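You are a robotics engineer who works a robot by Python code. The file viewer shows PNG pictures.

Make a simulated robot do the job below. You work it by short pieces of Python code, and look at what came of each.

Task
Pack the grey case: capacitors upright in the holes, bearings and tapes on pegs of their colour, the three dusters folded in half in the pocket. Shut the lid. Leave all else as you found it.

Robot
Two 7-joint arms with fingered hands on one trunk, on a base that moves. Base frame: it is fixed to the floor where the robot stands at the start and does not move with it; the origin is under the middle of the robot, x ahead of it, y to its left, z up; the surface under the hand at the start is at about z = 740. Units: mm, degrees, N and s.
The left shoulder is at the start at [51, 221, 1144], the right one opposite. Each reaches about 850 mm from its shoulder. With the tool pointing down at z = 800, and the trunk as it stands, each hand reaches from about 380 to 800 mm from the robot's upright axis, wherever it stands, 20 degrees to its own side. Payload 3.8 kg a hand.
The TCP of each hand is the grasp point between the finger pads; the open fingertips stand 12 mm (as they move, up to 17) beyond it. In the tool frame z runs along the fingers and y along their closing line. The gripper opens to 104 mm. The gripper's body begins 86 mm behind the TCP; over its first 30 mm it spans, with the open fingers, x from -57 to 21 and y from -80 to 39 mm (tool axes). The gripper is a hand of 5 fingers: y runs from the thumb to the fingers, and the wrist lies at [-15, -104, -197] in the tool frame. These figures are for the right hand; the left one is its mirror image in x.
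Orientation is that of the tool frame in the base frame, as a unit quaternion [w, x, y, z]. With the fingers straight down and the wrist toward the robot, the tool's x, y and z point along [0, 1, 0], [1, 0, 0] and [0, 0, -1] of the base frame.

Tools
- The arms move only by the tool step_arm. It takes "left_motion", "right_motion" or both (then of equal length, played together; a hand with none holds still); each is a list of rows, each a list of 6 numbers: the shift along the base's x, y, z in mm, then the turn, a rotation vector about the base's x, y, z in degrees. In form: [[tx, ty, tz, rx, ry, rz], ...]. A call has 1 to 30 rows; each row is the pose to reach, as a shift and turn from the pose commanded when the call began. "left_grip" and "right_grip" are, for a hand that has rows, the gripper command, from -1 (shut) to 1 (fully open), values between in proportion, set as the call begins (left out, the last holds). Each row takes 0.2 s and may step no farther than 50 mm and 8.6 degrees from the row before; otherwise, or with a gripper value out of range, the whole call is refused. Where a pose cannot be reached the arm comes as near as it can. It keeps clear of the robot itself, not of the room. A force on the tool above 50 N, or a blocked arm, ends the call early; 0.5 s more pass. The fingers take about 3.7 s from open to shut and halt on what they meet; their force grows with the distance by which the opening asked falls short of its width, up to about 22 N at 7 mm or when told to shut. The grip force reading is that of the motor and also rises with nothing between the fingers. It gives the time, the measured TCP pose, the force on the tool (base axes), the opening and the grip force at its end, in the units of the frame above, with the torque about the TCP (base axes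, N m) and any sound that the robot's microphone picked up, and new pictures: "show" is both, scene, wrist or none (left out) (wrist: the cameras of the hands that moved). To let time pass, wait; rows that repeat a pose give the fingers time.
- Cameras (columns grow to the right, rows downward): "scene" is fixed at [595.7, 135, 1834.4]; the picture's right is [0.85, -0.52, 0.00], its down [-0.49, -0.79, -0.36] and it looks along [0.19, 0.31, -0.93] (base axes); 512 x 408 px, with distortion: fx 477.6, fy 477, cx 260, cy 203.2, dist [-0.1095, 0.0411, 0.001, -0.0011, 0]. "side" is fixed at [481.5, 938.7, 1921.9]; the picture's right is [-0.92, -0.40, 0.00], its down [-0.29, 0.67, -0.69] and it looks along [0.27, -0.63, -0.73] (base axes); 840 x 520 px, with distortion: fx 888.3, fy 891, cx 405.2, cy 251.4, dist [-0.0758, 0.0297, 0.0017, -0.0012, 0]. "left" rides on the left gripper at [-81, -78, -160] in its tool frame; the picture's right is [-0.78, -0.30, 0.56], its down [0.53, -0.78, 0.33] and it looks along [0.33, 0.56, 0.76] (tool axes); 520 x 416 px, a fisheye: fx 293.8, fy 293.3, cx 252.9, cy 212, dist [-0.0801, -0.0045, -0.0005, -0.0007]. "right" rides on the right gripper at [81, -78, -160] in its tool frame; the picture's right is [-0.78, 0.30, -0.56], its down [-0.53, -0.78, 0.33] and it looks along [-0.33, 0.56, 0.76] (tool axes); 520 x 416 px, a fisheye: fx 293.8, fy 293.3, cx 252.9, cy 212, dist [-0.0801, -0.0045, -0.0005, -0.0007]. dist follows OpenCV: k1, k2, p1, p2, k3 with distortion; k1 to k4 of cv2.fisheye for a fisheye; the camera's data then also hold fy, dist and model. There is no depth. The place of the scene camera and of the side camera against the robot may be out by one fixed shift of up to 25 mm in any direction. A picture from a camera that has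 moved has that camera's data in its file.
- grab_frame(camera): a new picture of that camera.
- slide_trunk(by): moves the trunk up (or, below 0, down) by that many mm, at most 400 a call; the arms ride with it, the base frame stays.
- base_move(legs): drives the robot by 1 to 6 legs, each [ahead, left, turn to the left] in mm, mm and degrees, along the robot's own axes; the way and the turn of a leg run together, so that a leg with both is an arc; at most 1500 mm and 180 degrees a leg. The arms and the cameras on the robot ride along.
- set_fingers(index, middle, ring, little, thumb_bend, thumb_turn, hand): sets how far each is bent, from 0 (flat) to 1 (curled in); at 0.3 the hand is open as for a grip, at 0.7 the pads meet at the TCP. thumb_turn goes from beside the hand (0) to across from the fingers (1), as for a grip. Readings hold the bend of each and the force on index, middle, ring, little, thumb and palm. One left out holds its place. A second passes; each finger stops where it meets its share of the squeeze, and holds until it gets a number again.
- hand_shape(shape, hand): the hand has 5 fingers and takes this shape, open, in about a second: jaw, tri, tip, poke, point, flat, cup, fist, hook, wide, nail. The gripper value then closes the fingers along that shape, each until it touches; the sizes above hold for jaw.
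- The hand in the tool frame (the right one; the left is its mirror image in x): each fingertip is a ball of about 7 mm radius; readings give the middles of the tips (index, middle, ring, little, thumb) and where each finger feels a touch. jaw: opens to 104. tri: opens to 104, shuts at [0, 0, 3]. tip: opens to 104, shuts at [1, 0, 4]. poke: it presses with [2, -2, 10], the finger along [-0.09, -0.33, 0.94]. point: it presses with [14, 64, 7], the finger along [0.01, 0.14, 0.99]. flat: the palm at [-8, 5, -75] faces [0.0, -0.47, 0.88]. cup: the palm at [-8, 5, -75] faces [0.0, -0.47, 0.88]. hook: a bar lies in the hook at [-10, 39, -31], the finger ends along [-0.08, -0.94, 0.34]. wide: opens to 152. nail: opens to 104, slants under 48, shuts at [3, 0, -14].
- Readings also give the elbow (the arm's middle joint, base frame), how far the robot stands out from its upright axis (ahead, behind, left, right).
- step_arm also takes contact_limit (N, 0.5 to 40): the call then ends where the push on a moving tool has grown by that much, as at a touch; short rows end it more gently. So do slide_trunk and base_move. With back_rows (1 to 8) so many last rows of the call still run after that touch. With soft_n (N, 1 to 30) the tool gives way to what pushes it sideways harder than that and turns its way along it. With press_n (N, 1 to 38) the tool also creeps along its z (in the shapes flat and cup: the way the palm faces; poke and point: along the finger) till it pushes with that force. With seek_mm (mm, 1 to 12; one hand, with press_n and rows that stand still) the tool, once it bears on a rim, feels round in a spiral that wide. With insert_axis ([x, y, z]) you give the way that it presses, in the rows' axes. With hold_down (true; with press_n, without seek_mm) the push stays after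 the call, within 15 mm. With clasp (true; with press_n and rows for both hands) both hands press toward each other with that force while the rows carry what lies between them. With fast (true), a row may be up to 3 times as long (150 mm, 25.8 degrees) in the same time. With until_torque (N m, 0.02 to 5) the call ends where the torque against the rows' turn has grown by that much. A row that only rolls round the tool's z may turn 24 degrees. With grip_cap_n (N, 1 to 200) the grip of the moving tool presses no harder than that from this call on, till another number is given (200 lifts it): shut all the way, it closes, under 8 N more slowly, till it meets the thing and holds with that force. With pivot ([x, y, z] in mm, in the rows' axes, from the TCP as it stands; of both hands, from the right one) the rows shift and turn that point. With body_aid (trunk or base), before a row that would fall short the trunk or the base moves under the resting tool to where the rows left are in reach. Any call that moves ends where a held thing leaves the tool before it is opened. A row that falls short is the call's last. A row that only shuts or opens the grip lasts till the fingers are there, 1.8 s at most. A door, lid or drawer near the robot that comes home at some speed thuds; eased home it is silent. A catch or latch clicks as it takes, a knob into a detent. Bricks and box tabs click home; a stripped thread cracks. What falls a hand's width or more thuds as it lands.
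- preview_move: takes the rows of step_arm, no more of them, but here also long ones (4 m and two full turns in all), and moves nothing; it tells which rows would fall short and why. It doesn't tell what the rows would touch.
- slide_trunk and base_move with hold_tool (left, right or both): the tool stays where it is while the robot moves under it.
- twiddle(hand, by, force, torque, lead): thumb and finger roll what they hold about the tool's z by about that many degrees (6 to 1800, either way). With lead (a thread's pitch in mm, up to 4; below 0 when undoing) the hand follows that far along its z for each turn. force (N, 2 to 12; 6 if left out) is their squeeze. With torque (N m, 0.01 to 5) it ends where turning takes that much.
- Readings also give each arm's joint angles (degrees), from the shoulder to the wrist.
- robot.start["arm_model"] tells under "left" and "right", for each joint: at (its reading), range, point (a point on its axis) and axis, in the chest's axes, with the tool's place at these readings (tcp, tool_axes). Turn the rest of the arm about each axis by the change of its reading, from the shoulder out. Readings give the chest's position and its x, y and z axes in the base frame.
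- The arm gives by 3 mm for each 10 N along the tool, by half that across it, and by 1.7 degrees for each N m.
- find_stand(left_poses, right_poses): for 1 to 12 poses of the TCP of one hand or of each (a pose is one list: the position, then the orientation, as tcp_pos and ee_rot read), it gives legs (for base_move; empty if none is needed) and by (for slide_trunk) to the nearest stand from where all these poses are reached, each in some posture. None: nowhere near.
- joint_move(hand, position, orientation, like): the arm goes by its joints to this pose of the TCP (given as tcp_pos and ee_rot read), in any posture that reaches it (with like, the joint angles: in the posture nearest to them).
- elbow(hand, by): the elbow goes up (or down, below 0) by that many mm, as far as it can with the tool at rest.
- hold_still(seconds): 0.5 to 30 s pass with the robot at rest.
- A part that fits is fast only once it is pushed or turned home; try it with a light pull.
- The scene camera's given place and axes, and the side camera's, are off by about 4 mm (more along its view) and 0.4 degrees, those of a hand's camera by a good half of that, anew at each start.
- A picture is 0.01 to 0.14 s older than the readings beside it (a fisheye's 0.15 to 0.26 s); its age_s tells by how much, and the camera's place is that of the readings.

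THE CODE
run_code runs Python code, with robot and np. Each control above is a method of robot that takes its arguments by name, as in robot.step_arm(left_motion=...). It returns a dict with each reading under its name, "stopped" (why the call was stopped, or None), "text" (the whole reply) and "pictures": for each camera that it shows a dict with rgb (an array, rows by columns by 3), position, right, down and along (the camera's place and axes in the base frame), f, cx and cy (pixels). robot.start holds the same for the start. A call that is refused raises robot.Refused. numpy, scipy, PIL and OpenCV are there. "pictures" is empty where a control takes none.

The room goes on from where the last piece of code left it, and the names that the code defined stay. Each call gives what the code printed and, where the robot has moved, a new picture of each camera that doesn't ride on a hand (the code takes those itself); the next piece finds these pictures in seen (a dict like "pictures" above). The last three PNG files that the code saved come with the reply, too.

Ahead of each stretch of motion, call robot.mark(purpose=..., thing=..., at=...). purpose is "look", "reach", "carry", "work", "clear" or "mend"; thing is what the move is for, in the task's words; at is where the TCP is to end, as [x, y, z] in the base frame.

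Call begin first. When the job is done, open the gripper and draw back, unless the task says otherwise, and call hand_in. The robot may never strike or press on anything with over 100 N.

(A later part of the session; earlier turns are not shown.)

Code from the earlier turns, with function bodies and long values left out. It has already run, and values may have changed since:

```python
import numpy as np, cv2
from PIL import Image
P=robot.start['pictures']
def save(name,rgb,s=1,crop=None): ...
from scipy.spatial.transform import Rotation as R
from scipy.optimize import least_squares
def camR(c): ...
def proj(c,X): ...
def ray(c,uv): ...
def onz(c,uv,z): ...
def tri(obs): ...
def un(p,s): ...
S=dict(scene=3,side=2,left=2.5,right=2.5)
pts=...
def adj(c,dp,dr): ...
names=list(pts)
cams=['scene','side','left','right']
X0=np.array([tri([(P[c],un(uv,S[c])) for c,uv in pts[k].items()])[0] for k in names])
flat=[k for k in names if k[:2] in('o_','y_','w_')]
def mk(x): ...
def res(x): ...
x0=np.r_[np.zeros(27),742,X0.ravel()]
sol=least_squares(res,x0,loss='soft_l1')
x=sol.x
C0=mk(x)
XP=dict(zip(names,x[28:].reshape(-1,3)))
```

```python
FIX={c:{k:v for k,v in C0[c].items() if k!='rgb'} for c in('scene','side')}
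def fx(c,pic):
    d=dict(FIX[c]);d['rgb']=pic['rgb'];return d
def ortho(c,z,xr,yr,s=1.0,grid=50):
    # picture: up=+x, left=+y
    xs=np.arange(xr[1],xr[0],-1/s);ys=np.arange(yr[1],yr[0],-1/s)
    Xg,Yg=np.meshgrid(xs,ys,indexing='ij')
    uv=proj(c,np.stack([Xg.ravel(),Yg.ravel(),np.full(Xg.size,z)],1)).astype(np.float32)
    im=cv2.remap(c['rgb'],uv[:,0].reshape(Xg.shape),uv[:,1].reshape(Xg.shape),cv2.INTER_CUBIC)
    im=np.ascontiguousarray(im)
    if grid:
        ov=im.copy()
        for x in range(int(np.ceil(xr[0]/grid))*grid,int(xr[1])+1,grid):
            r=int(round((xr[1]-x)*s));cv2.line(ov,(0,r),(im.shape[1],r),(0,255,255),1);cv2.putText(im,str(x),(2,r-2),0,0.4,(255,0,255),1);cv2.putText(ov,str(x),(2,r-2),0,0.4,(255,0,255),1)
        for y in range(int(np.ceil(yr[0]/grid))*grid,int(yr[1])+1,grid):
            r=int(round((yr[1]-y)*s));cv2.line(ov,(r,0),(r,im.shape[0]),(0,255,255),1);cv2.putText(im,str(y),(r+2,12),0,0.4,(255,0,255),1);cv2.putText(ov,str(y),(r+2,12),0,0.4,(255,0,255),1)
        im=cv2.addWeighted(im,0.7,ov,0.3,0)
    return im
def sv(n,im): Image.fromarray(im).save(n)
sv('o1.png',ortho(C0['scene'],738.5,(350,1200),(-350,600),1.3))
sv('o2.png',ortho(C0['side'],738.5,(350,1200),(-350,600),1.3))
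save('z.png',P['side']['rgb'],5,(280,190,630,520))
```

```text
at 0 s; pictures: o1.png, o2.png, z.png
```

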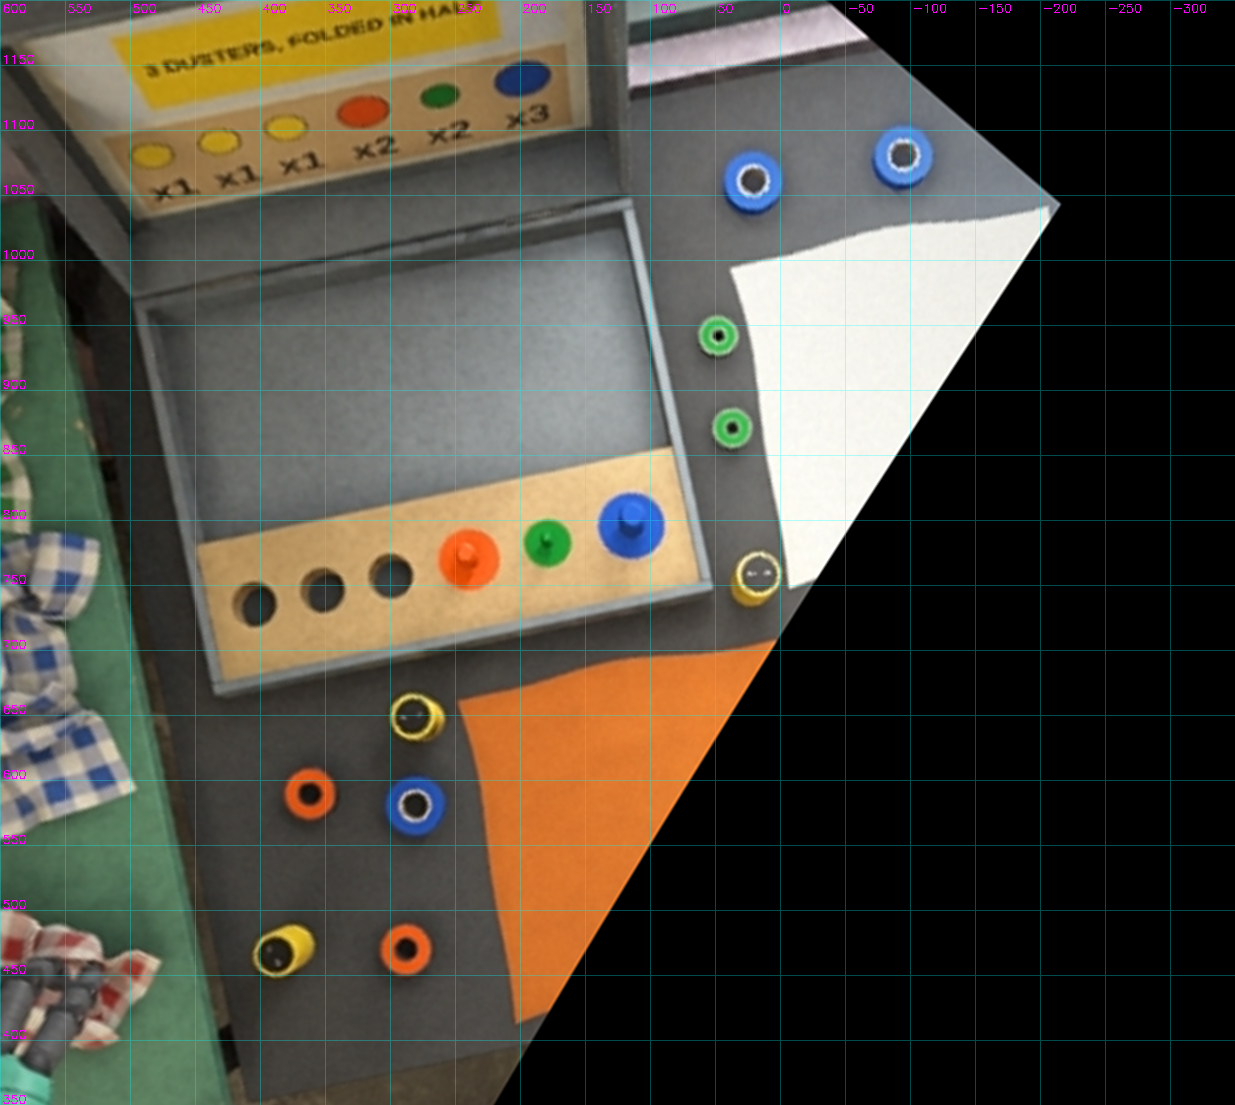

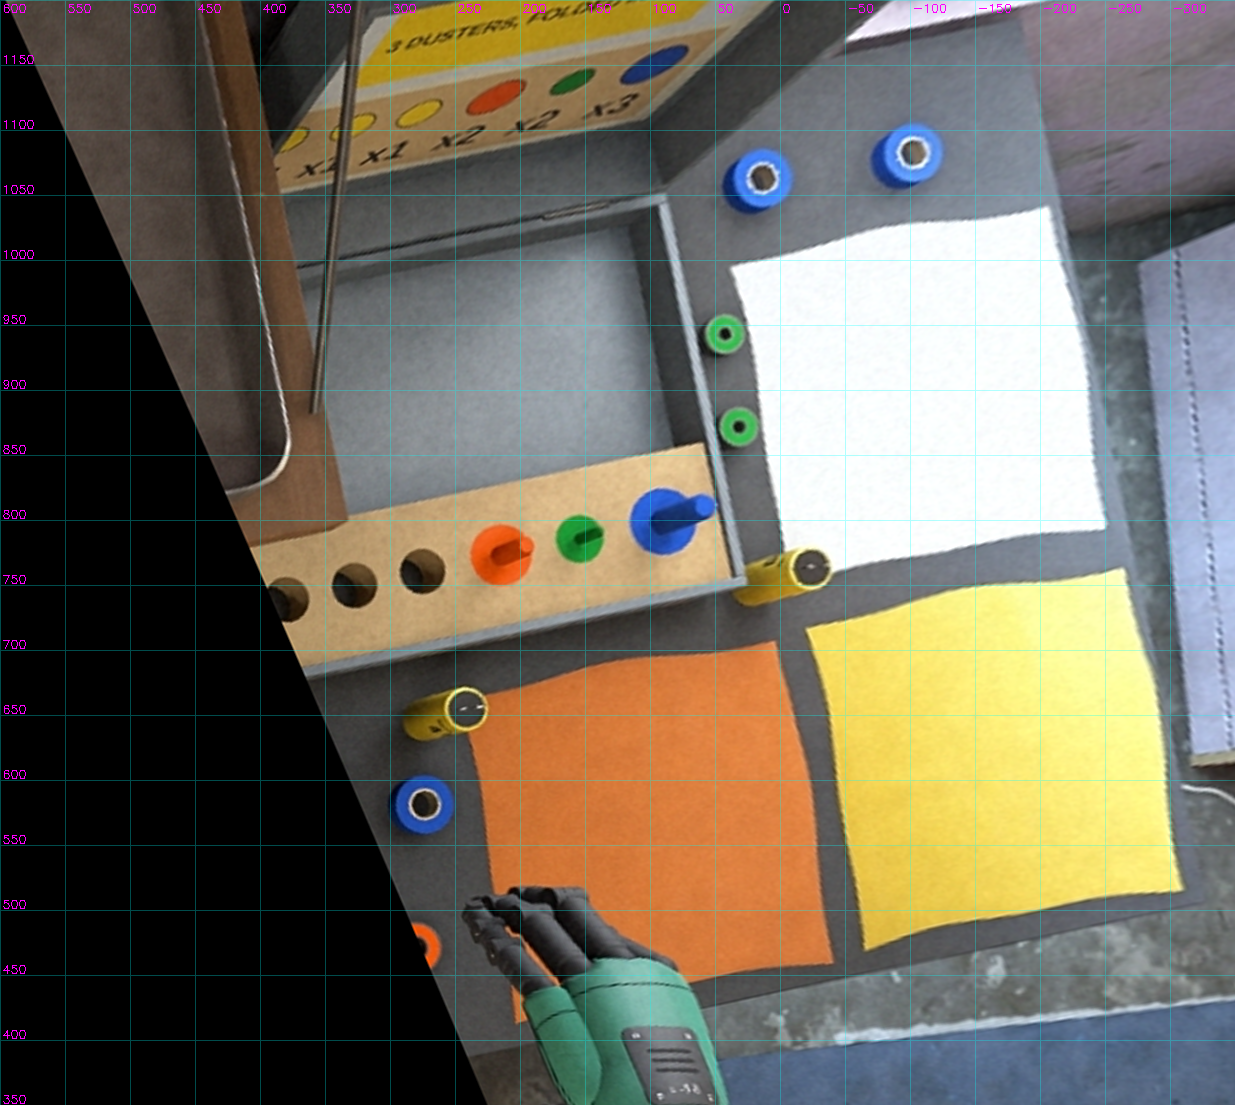

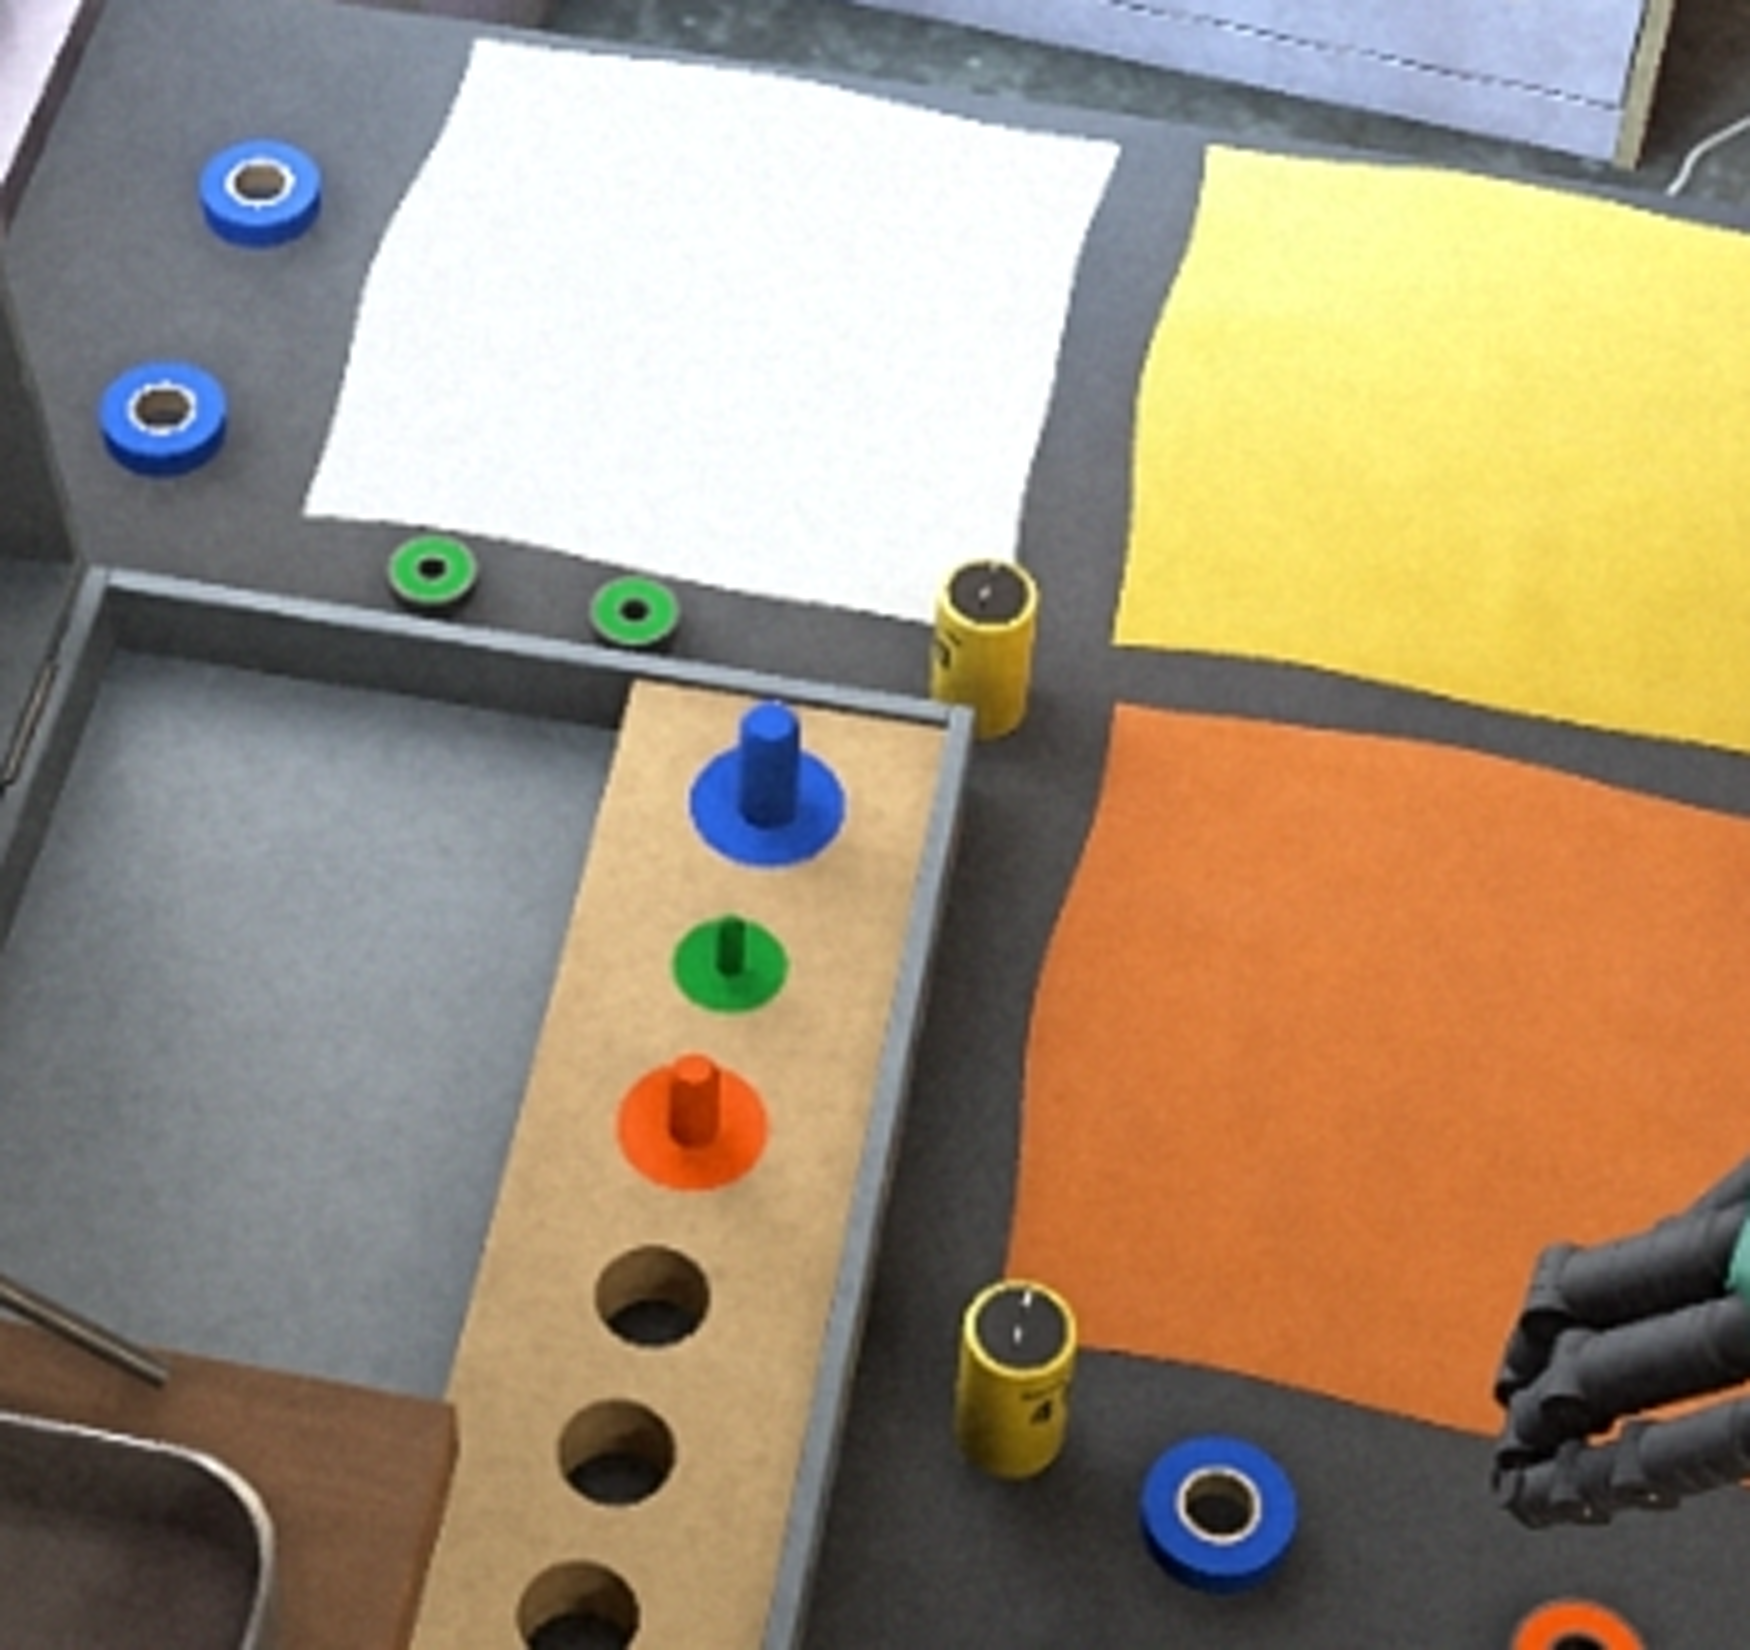

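```python
YAW=11.9
U=np.array([np.cos(np.radians(YAW)),np.sin(np.radians(YAW)),0]);V=np.array([-U[1],U[0],0]);Z=np.array([0,0,1.])
def uvw(u,v,z): return U*u+V*v+Z*z
def touv(p): return np.array([np.dot(p,U),np.dot(p,V),p[2]])
R0=R.from_matrix(np.array([[0,1,0],[1,0,0],[0,0,-1.]]).T)
def ori(yaw=0,pitch=0,roll=0):
    # yaw about z; pitch>0: fingers lean ahead (wrist back); roll about the closing line
    return R.from_euler('z',yaw,degrees=True)*R.from_euler('y',-pitch,degrees=True)*R.from_euler('x',roll,degrees=True)*R0
def q(r): 
    a=r.as_quat();return [float(a[3]),float(a[0]),float(a[1]),float(a[2])]
def rq(w): return R.from_quat([w[1],w[2],w[3],w[0]])
def pose(p,r): return [float(a) for a in p]+q(r)
for k in names: print(k,touv(XP[k]))
def fs(l=None,r=None):
    kw={}
    if l: kw['left_poses']=l
    if r: kw['right_poses']=r
    o=robot.find_stand(**kw);print(o['text']);return o
o=fs(l=[pose([474,374,790],ori(0)),pose([647,275,790],ori(0)),pose([732,395,830],ori(0)),pose([742,345,830],ori(0)),pose([472,287,750],ori(0)),pose([765,235,830],ori(0)),pose([790,115,830],ori(0))])
print(o.keys())
o=fs(r=[pose([1077,-93,750],ori(12)),pose([1057,22,750],ori(12)),pose([940,48,750],ori(12)),pose([790,115,830],ori(12)),pose([776,177,830],ori(12))])
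```

```text
or1 [651.8 230.  751.2]
or2 [520.9 183.1 751.4]
bl1 [625.8 154.  749.5]
bl2 [1039.  -196.1  749.6]
bl3 [1034.4 -312.8  748.8]
gr1 [ 929.5 -146.5  746.3]
gr2 [ 858.1 -142.5  746. ]
cap1 [541.  267.9 799.9]
cap2 [689.8 135.4 796.9]
cap3 [ 738.5 -132.2  796.2]
h1 [797.4 235.7 775. ]
h2 [797.5 184.5 773.3]
h3 [797.1 132.7 772.9]
pO [796.9  72.4 803. ]
pG [796.1  13.4 794.4]
pB [796.4 -50.6 814.4]
o_a [697.9 105.5 738.6]
o_b [446.2 113.2 738.4]
o_c [ 692.1 -142.1  738.3]
o_d [ 441.7 -134.5  738.3]
y_a [ 696.1 -167.2  738.6]
y_b [ 445.3 -160.1  738.6]
y_c [ 691.9 -415.1  738.3]
y_d [ 440.8 -408.4  738.5]
w_a [ 980.7 -168.4  738.6]
w_b [ 730.2 -162.   738.5]
w_c [ 976.5 -414.7  738.6]
w_d [ 725.6 -409.5  738.3]
cFL [739.  277.5 770.4]
cFR [737.6 -99.3 776.5]
cBR [1034.5  -99.1  777.4]
cBL [1033.4  271.9  781.1]
lidL [1068.1  273.  1075.5]
lidR [1067.2  -97.7 1075.1]
lidRb [1116.7 -100.8 1067.2]
lidLb [1119.9  271.9 1066.3]
shelf [ 795.2  358.7 1096.8]
legs: [[150.0, 0.0, 0.0]]
by: 0.0
dict_keys(['stopped', 'text', 'legs', 'by', 'pictures'])
legs: [[225.0, -150.0, 0.0], [0.0, 0.0, 60.0]]
by: -200.0
at 0 s; pictures: scene, side
```

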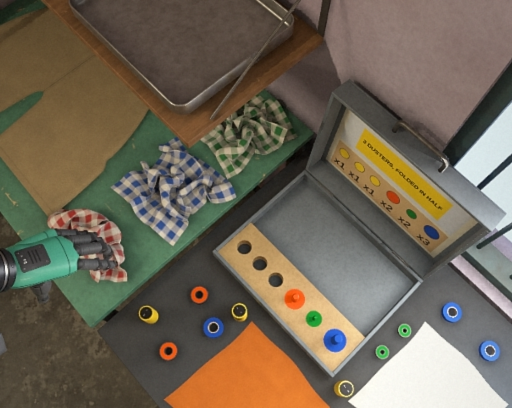

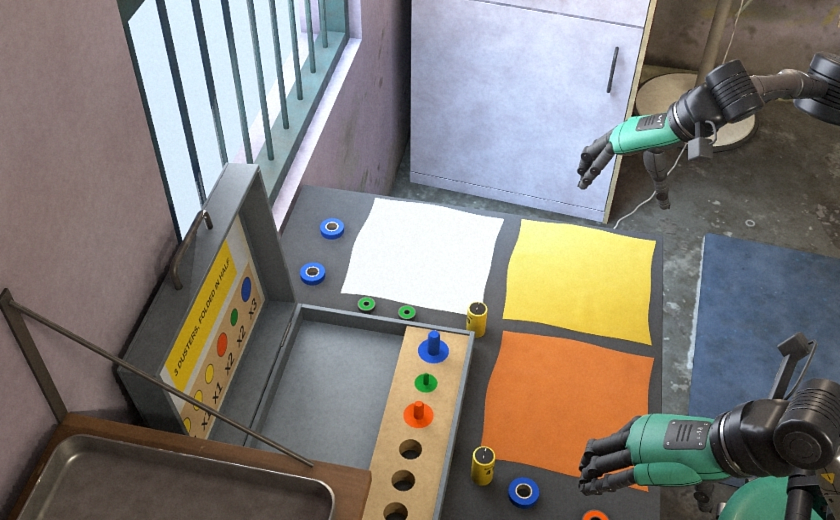

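```python
print(touv(onz(C0['side'],un((1440,1035),2),250)[0]), onz(C0['side'],un((1440,1035),2),250),onz(C0['side'],un((1560,955),2),250))
print('right cam base', [onz(C0['right'],un(p,2.5),z)[0] for p in [(20,885),(150,940),(290,1035),(60,975)] for z in (250,)])
print(tri([(C0['right'],un((57,974),2.5)),(C0['left'],un((1229,867),2.5))]))
print('table edge',touv(onz(C0['side'],un((1325,480),2),738.5)[0]),touv(onz(C0['side'],un((1320,1000),2),738.5)[0]),touv(onz(C0['side'],un((604,370),2),738.5)[0]),touv(onz(C0['left'],un((955,845),2.5),738.5)[0]))
print('green table',tri([(C0['scene'],un((277,980),3)),(C0['left'],un((942,852),2.5))]))
print('cupboard',touv(onz(C0['side'],un((1210,443),2),0)[0]),touv(onz(C0['side'],un((822,362),2),0)[0]))
print('lamp',touv(onz(C0['side'],un((1400,220),2),20)[0]))
print('mat',touv(onz(C0['side'],un((1412,468),2),0)[0]),touv(onz(C0['side'],un((1380,820),2),0)[0]))
save('a.png',P['left']['rgb'],5,(330,220,520,416))
save('b.png',P['right']['rgb'],4,(0,280,330,416))
save('c.png',P['side']['rgb'],4,(620,280,840,520))
```

```text
[ 205.4 -143.9  250. ] [[230.7 -98.4 250. ]] [[ 128.1 -240.1  250. ]]
right cam base [array([180.8, 230.2, 250. ]), array([239.4,  26.4, 250. ]), array([ 202.8, -192.9,  250. ]), array([ 84.4, 139.9, 250. ])]
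(array([ 86.4, 141.9, 265.8]), [array([0.1, 0.6]), array([-0.4, -0.3])])
table edge [ 428.  -413.5  738.5] [428.4 124.3 738.5] [1124.9 -422.6  738.5] [432.1 328.8 738.5]
green table (array([354.4, 415.3, 769.3]), [array([ 0.2, -0.3]), array([0.3, 0.2])])
cupboard [  451.2 -1227.3    -0. ] [ 1073.6 -1286.8    -0. ]
lamp [  147.6 -1840.6    20. ]
mat [  142.6 -1236.7     0. ] [ 202.1 -577.6    0. ]
at 0 s; pictures: a.png, b.png, c.png
```

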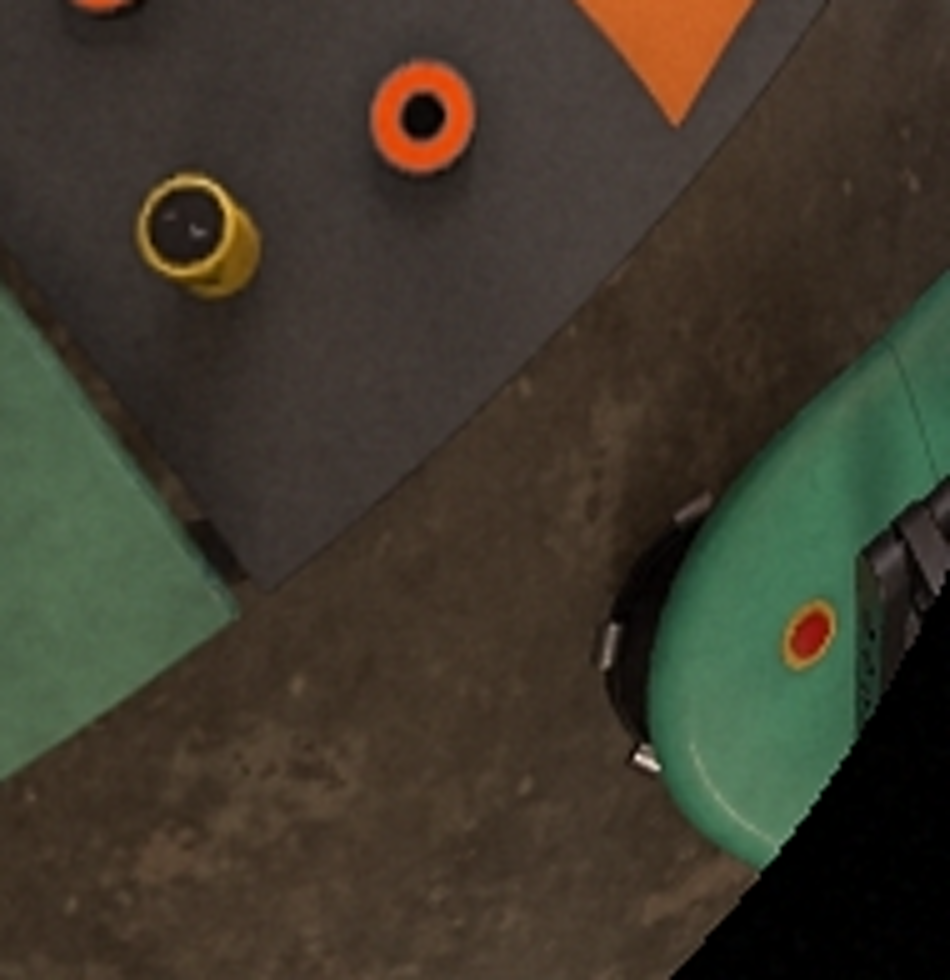

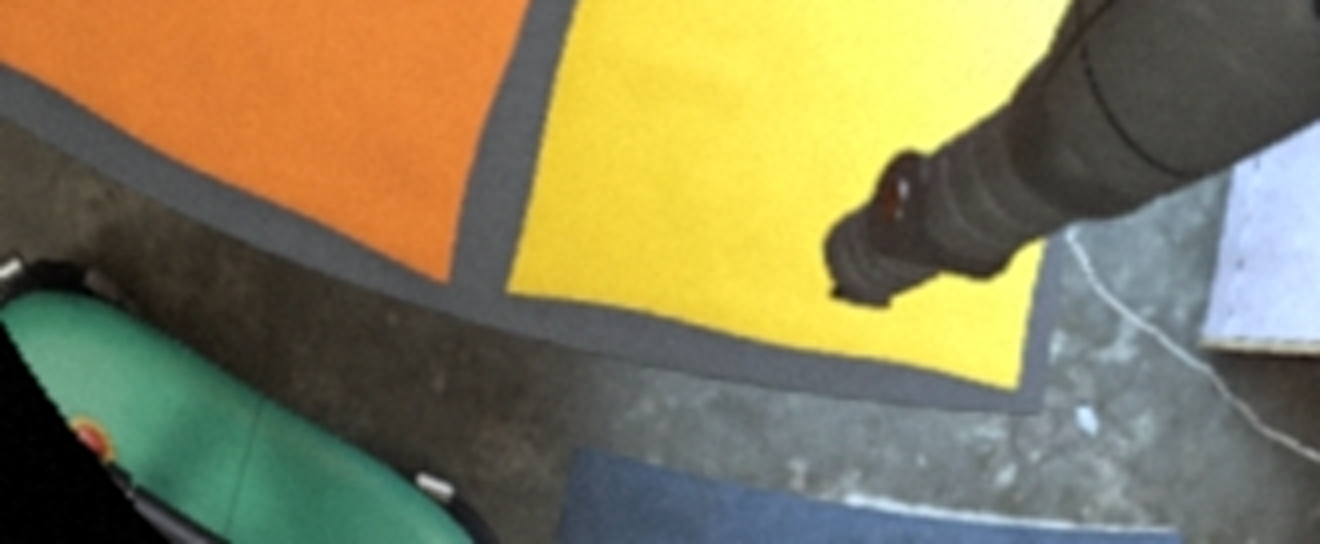

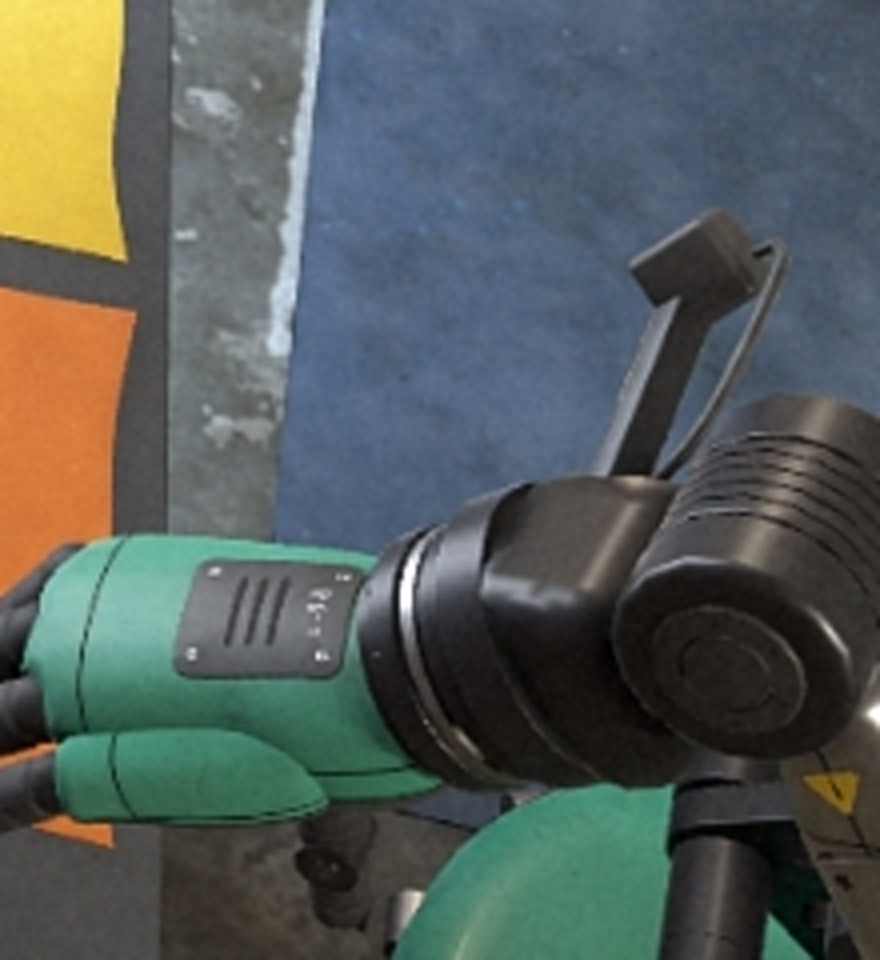

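```python
ST=robot.start
def cur(h,st=None):
    st=st or ST
    return np.array(st[h+'_tcp_pos'],float),rq(st[h+'_ee_rot'])
def row(h,p,r):
    p0,r0=cur(h)
    return [float(a) for a in np.r_[np.array(p)-p0,(r*r0.inv()).as_rotvec(degrees=True)]]
for x in (700,740,780,820,860,900,940):
    o=robot.preview_move(right_motion=[row('right',[x,-236,748],ori(0))]);print(x,o['text'])
```

```text
700 every row is in reach
right fingertips at the last pose, as now bent (base frame): [[758.0, -230.0, 745.0], [759.0, -247.0, 744.0], [759.0, -264.0, 748.0], [757.0, -279.0, 767.0], [641.0, -236.0, 746.0]]
740 every row is in reach
right fingertips at the last pose, as now bent (base frame): [[798.0, -230.0, 745.0], [799.0, -247.0, 744.0], [799.0, -264.0, 748.0], [797.0, -279.0, 767.0], [681.0, -236.0, 746.0]]
780 right hand would fall short: row 1 (row 1: joint 7 at its end (1 is at the shoulder); short by 45.0 mm and 0.0 degrees; the last pose is in reach with the trunk moved by -150.0 mm; with body_aid the robot looks for a place from which the rows are in reach)
right fingertips at the last pose, as now bent (base frame): [[838.0, -230.0, 745.0], [839.0, -247.0, 744.0], [839.0, -264.0, 748.0], [837.0, -279.0, 767.0], [721.0, -236.0, 746.0]]
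820 right hand would fall short: row 1 (row 1: joint 7 at its end (1 is at the shoulder); short by 95.0 mm and 0.0 degrees; the last pose is in reach with the trunk moved by -200.0 mm; with body_aid the robot looks for a place from which the rows are in reach)
right fingertips at the last pose, as now bent (base frame): [[878.0, -230.0, 745.0], [879.0, -247.0, 744.0], [879.0, -264.0, 748.0], [877.0, -279.0, 767.0], [761.0, -236.0, 746.0]]
860 right hand would fall short: row 1 (row 1: the arm is stretched; short by 142.0 mm and 0.0 degrees; the last pose is in reach with the trunk moved by -200.0 mm; with body_aid the robot looks for a place from which the rows are in reach)
right fingertips at the last pose, as now bent (base frame): [[918.0, -230.0, 745.0], [919.0, -247.0, 744.0], [919.0, -264.0, 748.0], [917.0, -279.0, 767.0], [801.0, -236.0, 746.0]]
900 right hand would fall short: row 1 (row 1: the arm is stretched; short by 186.0 mm and 0.0 degrees; no clear posture reaches the last pose from here; it does with the base 200.0 mm ahead and 0.0 to the left and the trunk moved by -150.0; with body_aid the robot looks for a place from which the rows are in reach)
right fingertips at the last pose, as now bent (base frame): [[958.0, -230.0, 745.0], [959.0, -247.0, 744.0], [959.0, -264.0, 748.0], [957.0, -279.0, 767.0], [841.0, -236.0, 746.0]]
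940 right hand would fall short: row 1 (row 1: the arm is stretched; short by 229.0 mm and 0.0 degrees; no clear posture reaches the last pose from here; it does with the base 200.0 mm ahead and 0.0 to the left and the trunk moved by -150.0; with body_aid the robot looks for a place from which the rows are in reach)
right fingertips at the last pose, as now bent (base frame): [[998.0, -230.0, 745.0], [999.0, -247.0, 744.0], [999.0, -264.0, 748.0], [997.0, -279.0, 767.0], [881.0, -236.0, 746.0]]
at 0 s; pictures: scene, side
```

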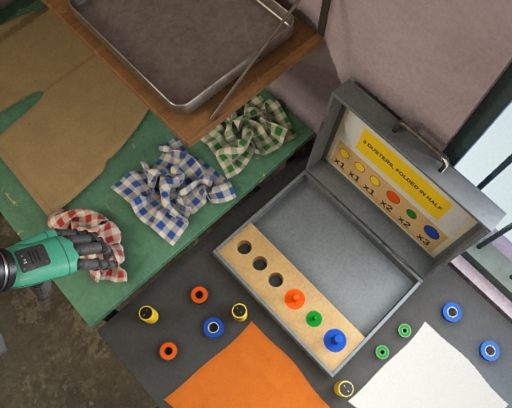

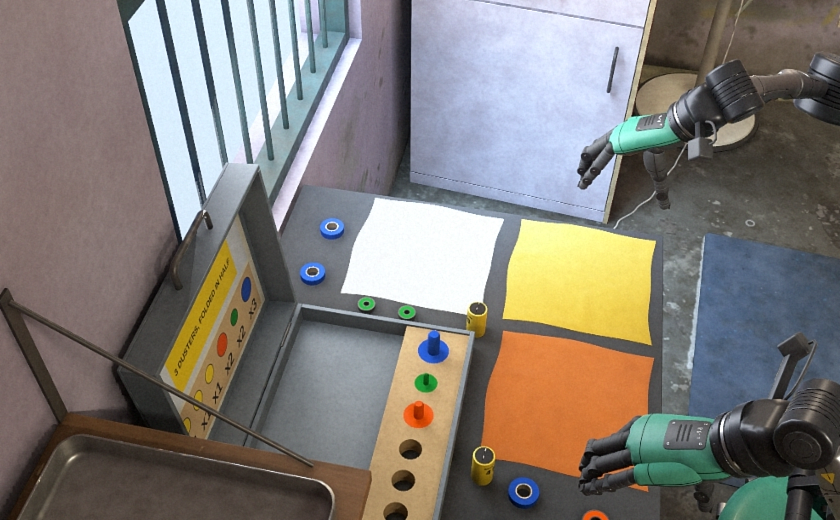

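```python
AM=robot.start['arm_model']
def rotm(a,t):
    K=np.array([[0,-a[2],a[1]],[a[2],0,-a[0]],[-a[1],a[0],0]]);return np.eye(3)+np.sin(t)*K+(1-np.cos(t))*K@K
_M={h:dict(ax=[np.array(a)/np.linalg.norm(a) for a in AM[h]['axis']],pt=np.array(AM[h]['point']),at=np.array(AM[h]['at']),tcp=np.array(AM[h]['tcp']),T=np.array(AM[h]['tool_axes']).T,rg=np.array(AM[h]['range'])) for h in AM}
def fk(h,qq):
    m=_M[h];Rm=np.eye(3);t=np.zeros(3);pl=[]
    for i in range(7):
        pl.append(Rm@m['pt'][i]+t)
        Ri=rotm(m['ax'][i],np.radians(qq[i]-m['at'][i]))
        t=Rm@(m['pt'][i]-Ri@m['pt'][i])+t;Rm=Rm@Ri
    return Rm@m['tcp']+t,Rm@m['T'],np.array(pl)
def chest(st=None):
    st=st or ST
    return np.array(st['chest position']),np.array(st['chest axes']).T
def ik(h,p,r,q0,ch=None,w=0.02,elz=None):
    cp,cR=ch or chest();pl=cR.T@(np.array(p)-cp);Rl=cR.T@r.as_matrix();m=_M[h]
    def f(qq):
        a,B,L=fk(h,qq)
        e=[a-pl,R.from_matrix(B@Rl.T).as_rotvec(degrees=True)*4,w*(qq-q0)]
        if elz is not None: e.append([0.05*((cR@L[3]+cp)[2]-elz)])
        return np.concatenate(e)
    s=least_squares(f,np.clip(q0,m['rg'][:,0]+3,m['rg'][:,1]-3),bounds=(m['rg'][:,0]+2,m['rg'][:,1]-2))
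    a,B,L=fk(h,s.x)
    return s.x,np.linalg.norm(s.fun[:6]),L@cR.T+cp
for h in('left','right'):
    a,B,L=fk(h,_M[h]['at']);cp,cR=chest();print(h,cR@a+cp,L@cR.T+cp)
    print(np.linalg.norm(L[3]-L[1]),np.linalg.norm(L[5]-L[3]))
qL=_M['left']['at'];qR=_M['right']['at']
for y in (-300,-200,0,100):
  for x in (450,600,720):
    print(x,y,ik('right',[x,y,750],ori(0),qR)[:2], ik('left',[x,-y,750],ori(0),qL)[:2])
# max reach by trunk
for x in (860,870,880,890):
    o=robot.find_stand(right_poses=[pose([x,-236,748],ori(0))]);print(x,o['legs'],o['by'])
```

```text
left [ 433.4  407.7 1085.7] [[  51.5  152.1 1143.6]
 [  51.5  221.1 1143.6]
 [  60.1  302.4 1112.4]
 [ 103.3  496.6 1056.8]
 [ 185.2  491.3 1128.6]
 [ 330.7  423.9 1283.7]
 [ 363.4  423.6 1239.5]]
293.45740747168065 329.36437269382975
right [ 569.   -54.3 1058.1] [[  51.5 -152.1 1143.7]
 [  51.5 -221.1 1143.7]
 [ 127.9 -263.2 1135.1]
 [ 320.1 -338.1 1126.4]
 [ 384.6 -259.9 1166.5]
 [ 463.2  -70.6 1254.5]
 [ 496.5  -70.3 1210.8]]
293.50431001946123 329.30457026892293
450 -300 (array([  60.8,   79.3,  -86. ,  119.2, -151.3,   43.9, -112.3]), np.float64(0.017430546097146008)) (array([ -4.1,  44.1,  -3.8, 119.2,  26.8, -62.6,  25.5]), np.float64(0.013533868134727354))
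600 -300 (array([  63.3,   55.9,  -74.7,   85.9, -133.7,   44.4, -136.7]), np.float64(0.010245409558867801)) (array([ 30.4,  32.5, -17.9,  85.9,  28. , -62.6,  14.3]), np.float64(0.011128755478491183))
720 -300 (array([  70.4,   27.7,  -64.8,   38.8, -121.5,   41.4, -167.9]), np.float64(0.037464529729023435)) (array([ 59.8,  17.2, -21.3,  38.8,  27.7, -50.2,  -1. ]), np.float64(0.046307300410089985))
450 -200 (array([  58.5,   65. ,  -83.4,  122. , -157.7,   59.8, -104.6]), np.float64(0.01527498233947419)) (array([  6.2,  37.5, -21.3, 122. ,  12.8, -71.4,  36.8]), np.float64(0.016390204454244595))
600 -200 (array([  64.3,   45.7,  -76.1,   88.6, -143.5,   53.5, -124.7]), np.float64(0.008103848050962549)) (array([ 33.2,  24.5, -26.1,  88.6,  17.2, -67.1,  25.1]), np.float64(0.013515575813181493))
720 -200 (array([  71.8,   21.5,  -71.3,   43.9, -130.8,   44.3, -150.3]), np.float64(0.02529518756285393)) (array([ 58.5,  10.3, -26.6,  43.9,  18.8, -52.9,  12.9]), np.float64(0.036826845217611856))
450 0 (array([  62.6,   28.3,  -88.1,  109. , -161.5,   81.6,  -94.6]), np.float64(0.010020883667445071)) (array([ 24.8,  14.2, -49.7, 109. ,  -6.8, -85.2,  51.4]), np.float64(0.019904377299215747))
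600 0 (array([  68.8,   16.7,  -81.9,   75.3, -151.6,   65.2, -111.4]), np.float64(0.006866447598726279)) (array([ 43.4,   3.2, -42.4,  75.3,   1.1, -71.7,  42.1]), np.float64(0.019974776907083176))
720 0 (array([  77.2,  -13.3,  -74.5,   11.1, -137. ,   40.6, -141.8]), np.float64(7.491622380366822)) (array([ 73.7, -15.6, -35.4,  11.2,   6.6, -42.2,  33.3]), np.float64(7.532767383991923))
450 100 (array([  65.2,    9.2,  -90.7,   93.8, -160.1,   84.7,  -91.2]), np.float64(0.008755608073882279)) (array([ 32.7,   0. , -58.6,  93.7, -10.7, -87.1,  58.6]), np.float64(0.02101360709981934))
600 100 (array([  71.2,   -2.3,  -84.5,   56.7, -151.5,   64.6, -109.2]), np.float64(0.013269707309911664)) (array([ 51.1, -11.3, -47.9,  56.7,  -3.4, -68.9,  50. ]), np.float64(0.029327980962906047))
720 100 (array([  76.4,  -21. ,  -78.2,   11. , -143.2,   39.9, -129.6]), np.float64(40.10233765959343)) (array([ 75.6, -21. , -71.5,  11.3,  30.3, -40.3,  49.6]), np.float64(40.15352730092347))
860 [[150.0, 0.0, 0.0]] -200.0
870 [[150.0, 0.0, 0.0]] -200.0
880 [[150.0, 0.0, 0.0]] -200.0
890 [[150.0, 0.0, 0.0]] -200.0
at 0 s; pictures: scene, side
```

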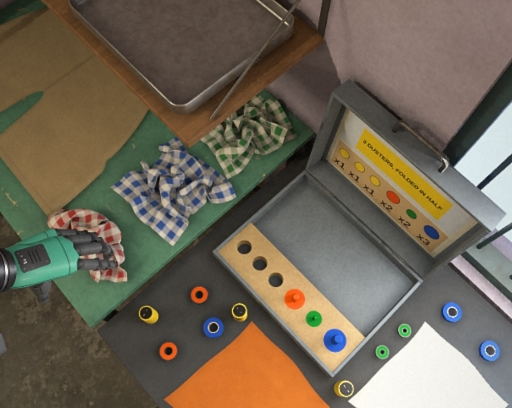

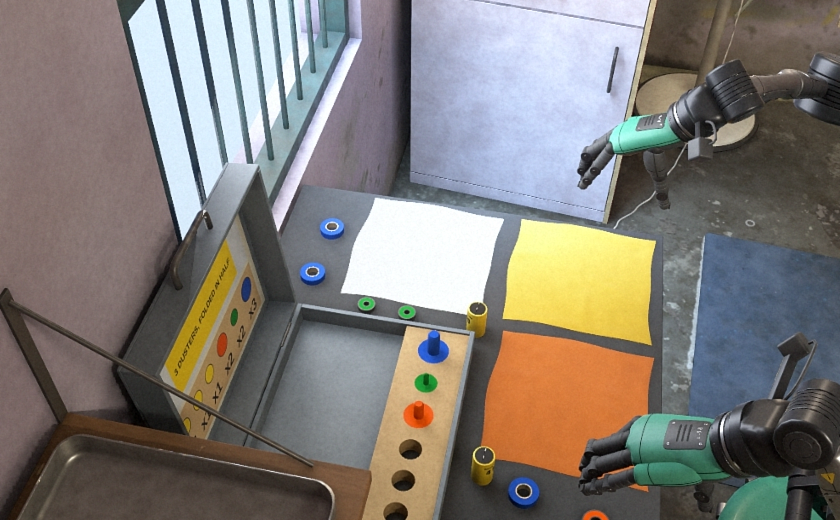

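```python
def eq(u,v,z,bu=175,bv=0): return [u-bu-3.7,v-bv-2.9,z]
for n,(u,v,z,yw) in dict(or2=(521,183,748,0),or2h=(521,183,850,0),cap1=(541,268,790,0),h1=(797,236,850,0),h3=(797,133,800,0),pB=(797,-51,785,-20),od=(570,75,748,0),odh=(570,75,950,0),cap3=(738,-132,790,-25)).items():
    print('L',n,robot.preview_move(left_motion=[row('left',eq(u,v,z),ori(yw))])['text'].split('\n')[0])
for n,(u,v,z,yw) in dict(cap3=(738,-132,790,15),h3=(797,133,800,25),h3h=(797,133,860,25),gr2=(858,-142,748,10),od=(570,-95,748,0)).items():
    print('R',n,robot.preview_move(right_motion=[row('right',eq(u,v,z),ori(yw))])['text'].split('\n')[0])
print(touv(onz(C0['right'],un((358,982),2.5),0)[0]))
# handle and lid
for k,o in {'hR_base':dict(scene=(1322,513),side=(419,455)),'hL_base':dict(scene=(1183,392),side=(357,575)),'hR_top':dict(scene=(1335,475),side=(408,424)),'hL_top':dict(scene=(1199,368),side=(347,537))}.items():
    X,e=tri([(C0[c],un(uv,S[c])) for c,uv in o.items()]);print(k,touv(X),e)
```

```text
L or2 left hand would fall short: row 1 (row 1: joint 4 at its end (1 is at the shoulder); short by 205.0 mm and 0.0 degrees; another posture of the arm reaches the last pose; with body_aid the robot looks for a place from which the rows are in reach)
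L or2h left hand would fall short: row 1 (row 1: joint 4 at its end (1 is at the shoulder); short by 169.0 mm and 0.0 degrees; the last pose is in reach with the trunk moved by 50.0 mm; with body_aid the robot looks for a place from which the rows are in reach)
L cap1 every row is in reach
L h1 every row is in reach
L h3 every row is in reach
L pB every row is in reach
L od every row is in reach
L odh every row is in reach
L cap3 every row is in reach
R cap3 every row is in reach
R h3 every row is in reach
R h3h every row is in reach
R gr2 every row is in reach
R od every row is in reach
[ 216.6 -381.7    0. ]
hR_base [1094.9   30.9 1068.6] [array([ 0.2, -0.1]), array([0.2, 0.3])]
hL_base [1095.5  141.3 1069.6] [array([ 0.3, -0.1]), array([0.3, 0.3])]
hR_top [1094.5   39.  1106.2] [array([-0.3,  0.4]), array([-0.6, -0.3])]
hL_top [1095.8  139.1 1101.8] [array([ 0.7, -0.5]), array([0.9, 0.8])]
at 0 s; pictures: scene, side
```

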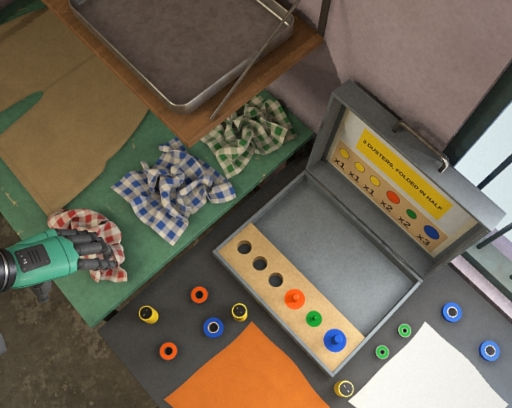

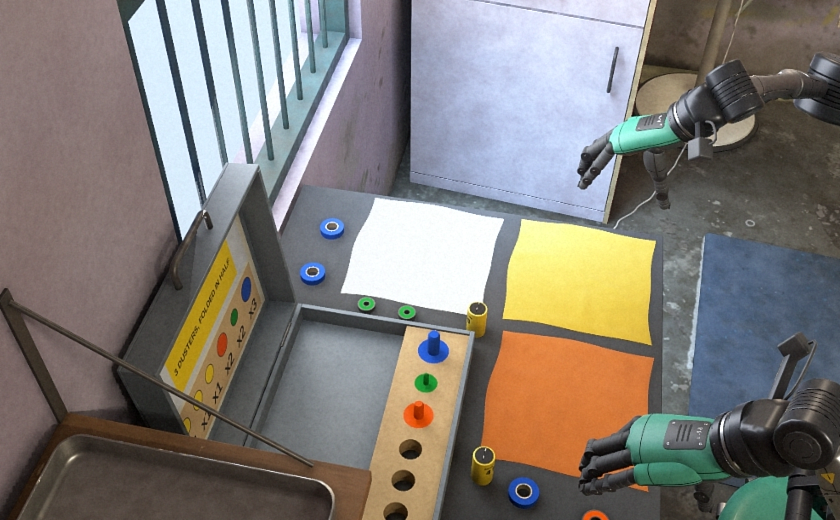

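```python
for bu in (165,175):
  for yw in (-20,-35):
    print(bu,yw,robot.preview_move(left_motion=[row('left',eq(700,150,870,bu),ori(yw)),row('left',eq(521,183,830,bu),ori(yw)),row('left',eq(521,183,748,bu),ori(yw))])['text'].split('\n')[0])
def patch(c,X,half=35,s=6):
    return ortho(c,X[2],(X[0]-half,X[0]+half),(X[1]-half,X[1]+half),s,grid=10)
rows_=[]
for ks in (['or1','bl1','cap2','h2'],['pO','pG','pB','gr2']):
    rows_.append(np.hstack([patch(C0['side'] if k not in('or1',) else C0['left'],XP[k])[:420,:420] for k in ks]))
sv('a.png',np.vstack(rows_))
```

```text
165 -20 left hand would fall short: row 2 (row 2: joint 4 at its end (1 is at the shoulder); short by 17.0 mm and 0.0 degrees; another posture of the arm reaches the last pose; with body_aid the robot looks for a place from which the rows are in reach)
165 -35 every row is in reach
175 -20 left hand would fall short: row 2 (row 2: joint 4 at its end (1 is at the shoulder); short by 28.0 mm and 0.0 degrees; another posture of the arm reaches the last pose; with body_aid the robot looks for a place from which the rows are in reach)
175 -35 left hand would fall short: row 2 (row 2: joint 4 at its end (1 is at the shoulder); short by 7.0 mm and 0.0 degrees; another posture of the arm reaches the last pose; with body_aid the robot looks for a place from which the rows are in reach)
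at 0 s; pictures: scene, side, a.png
```

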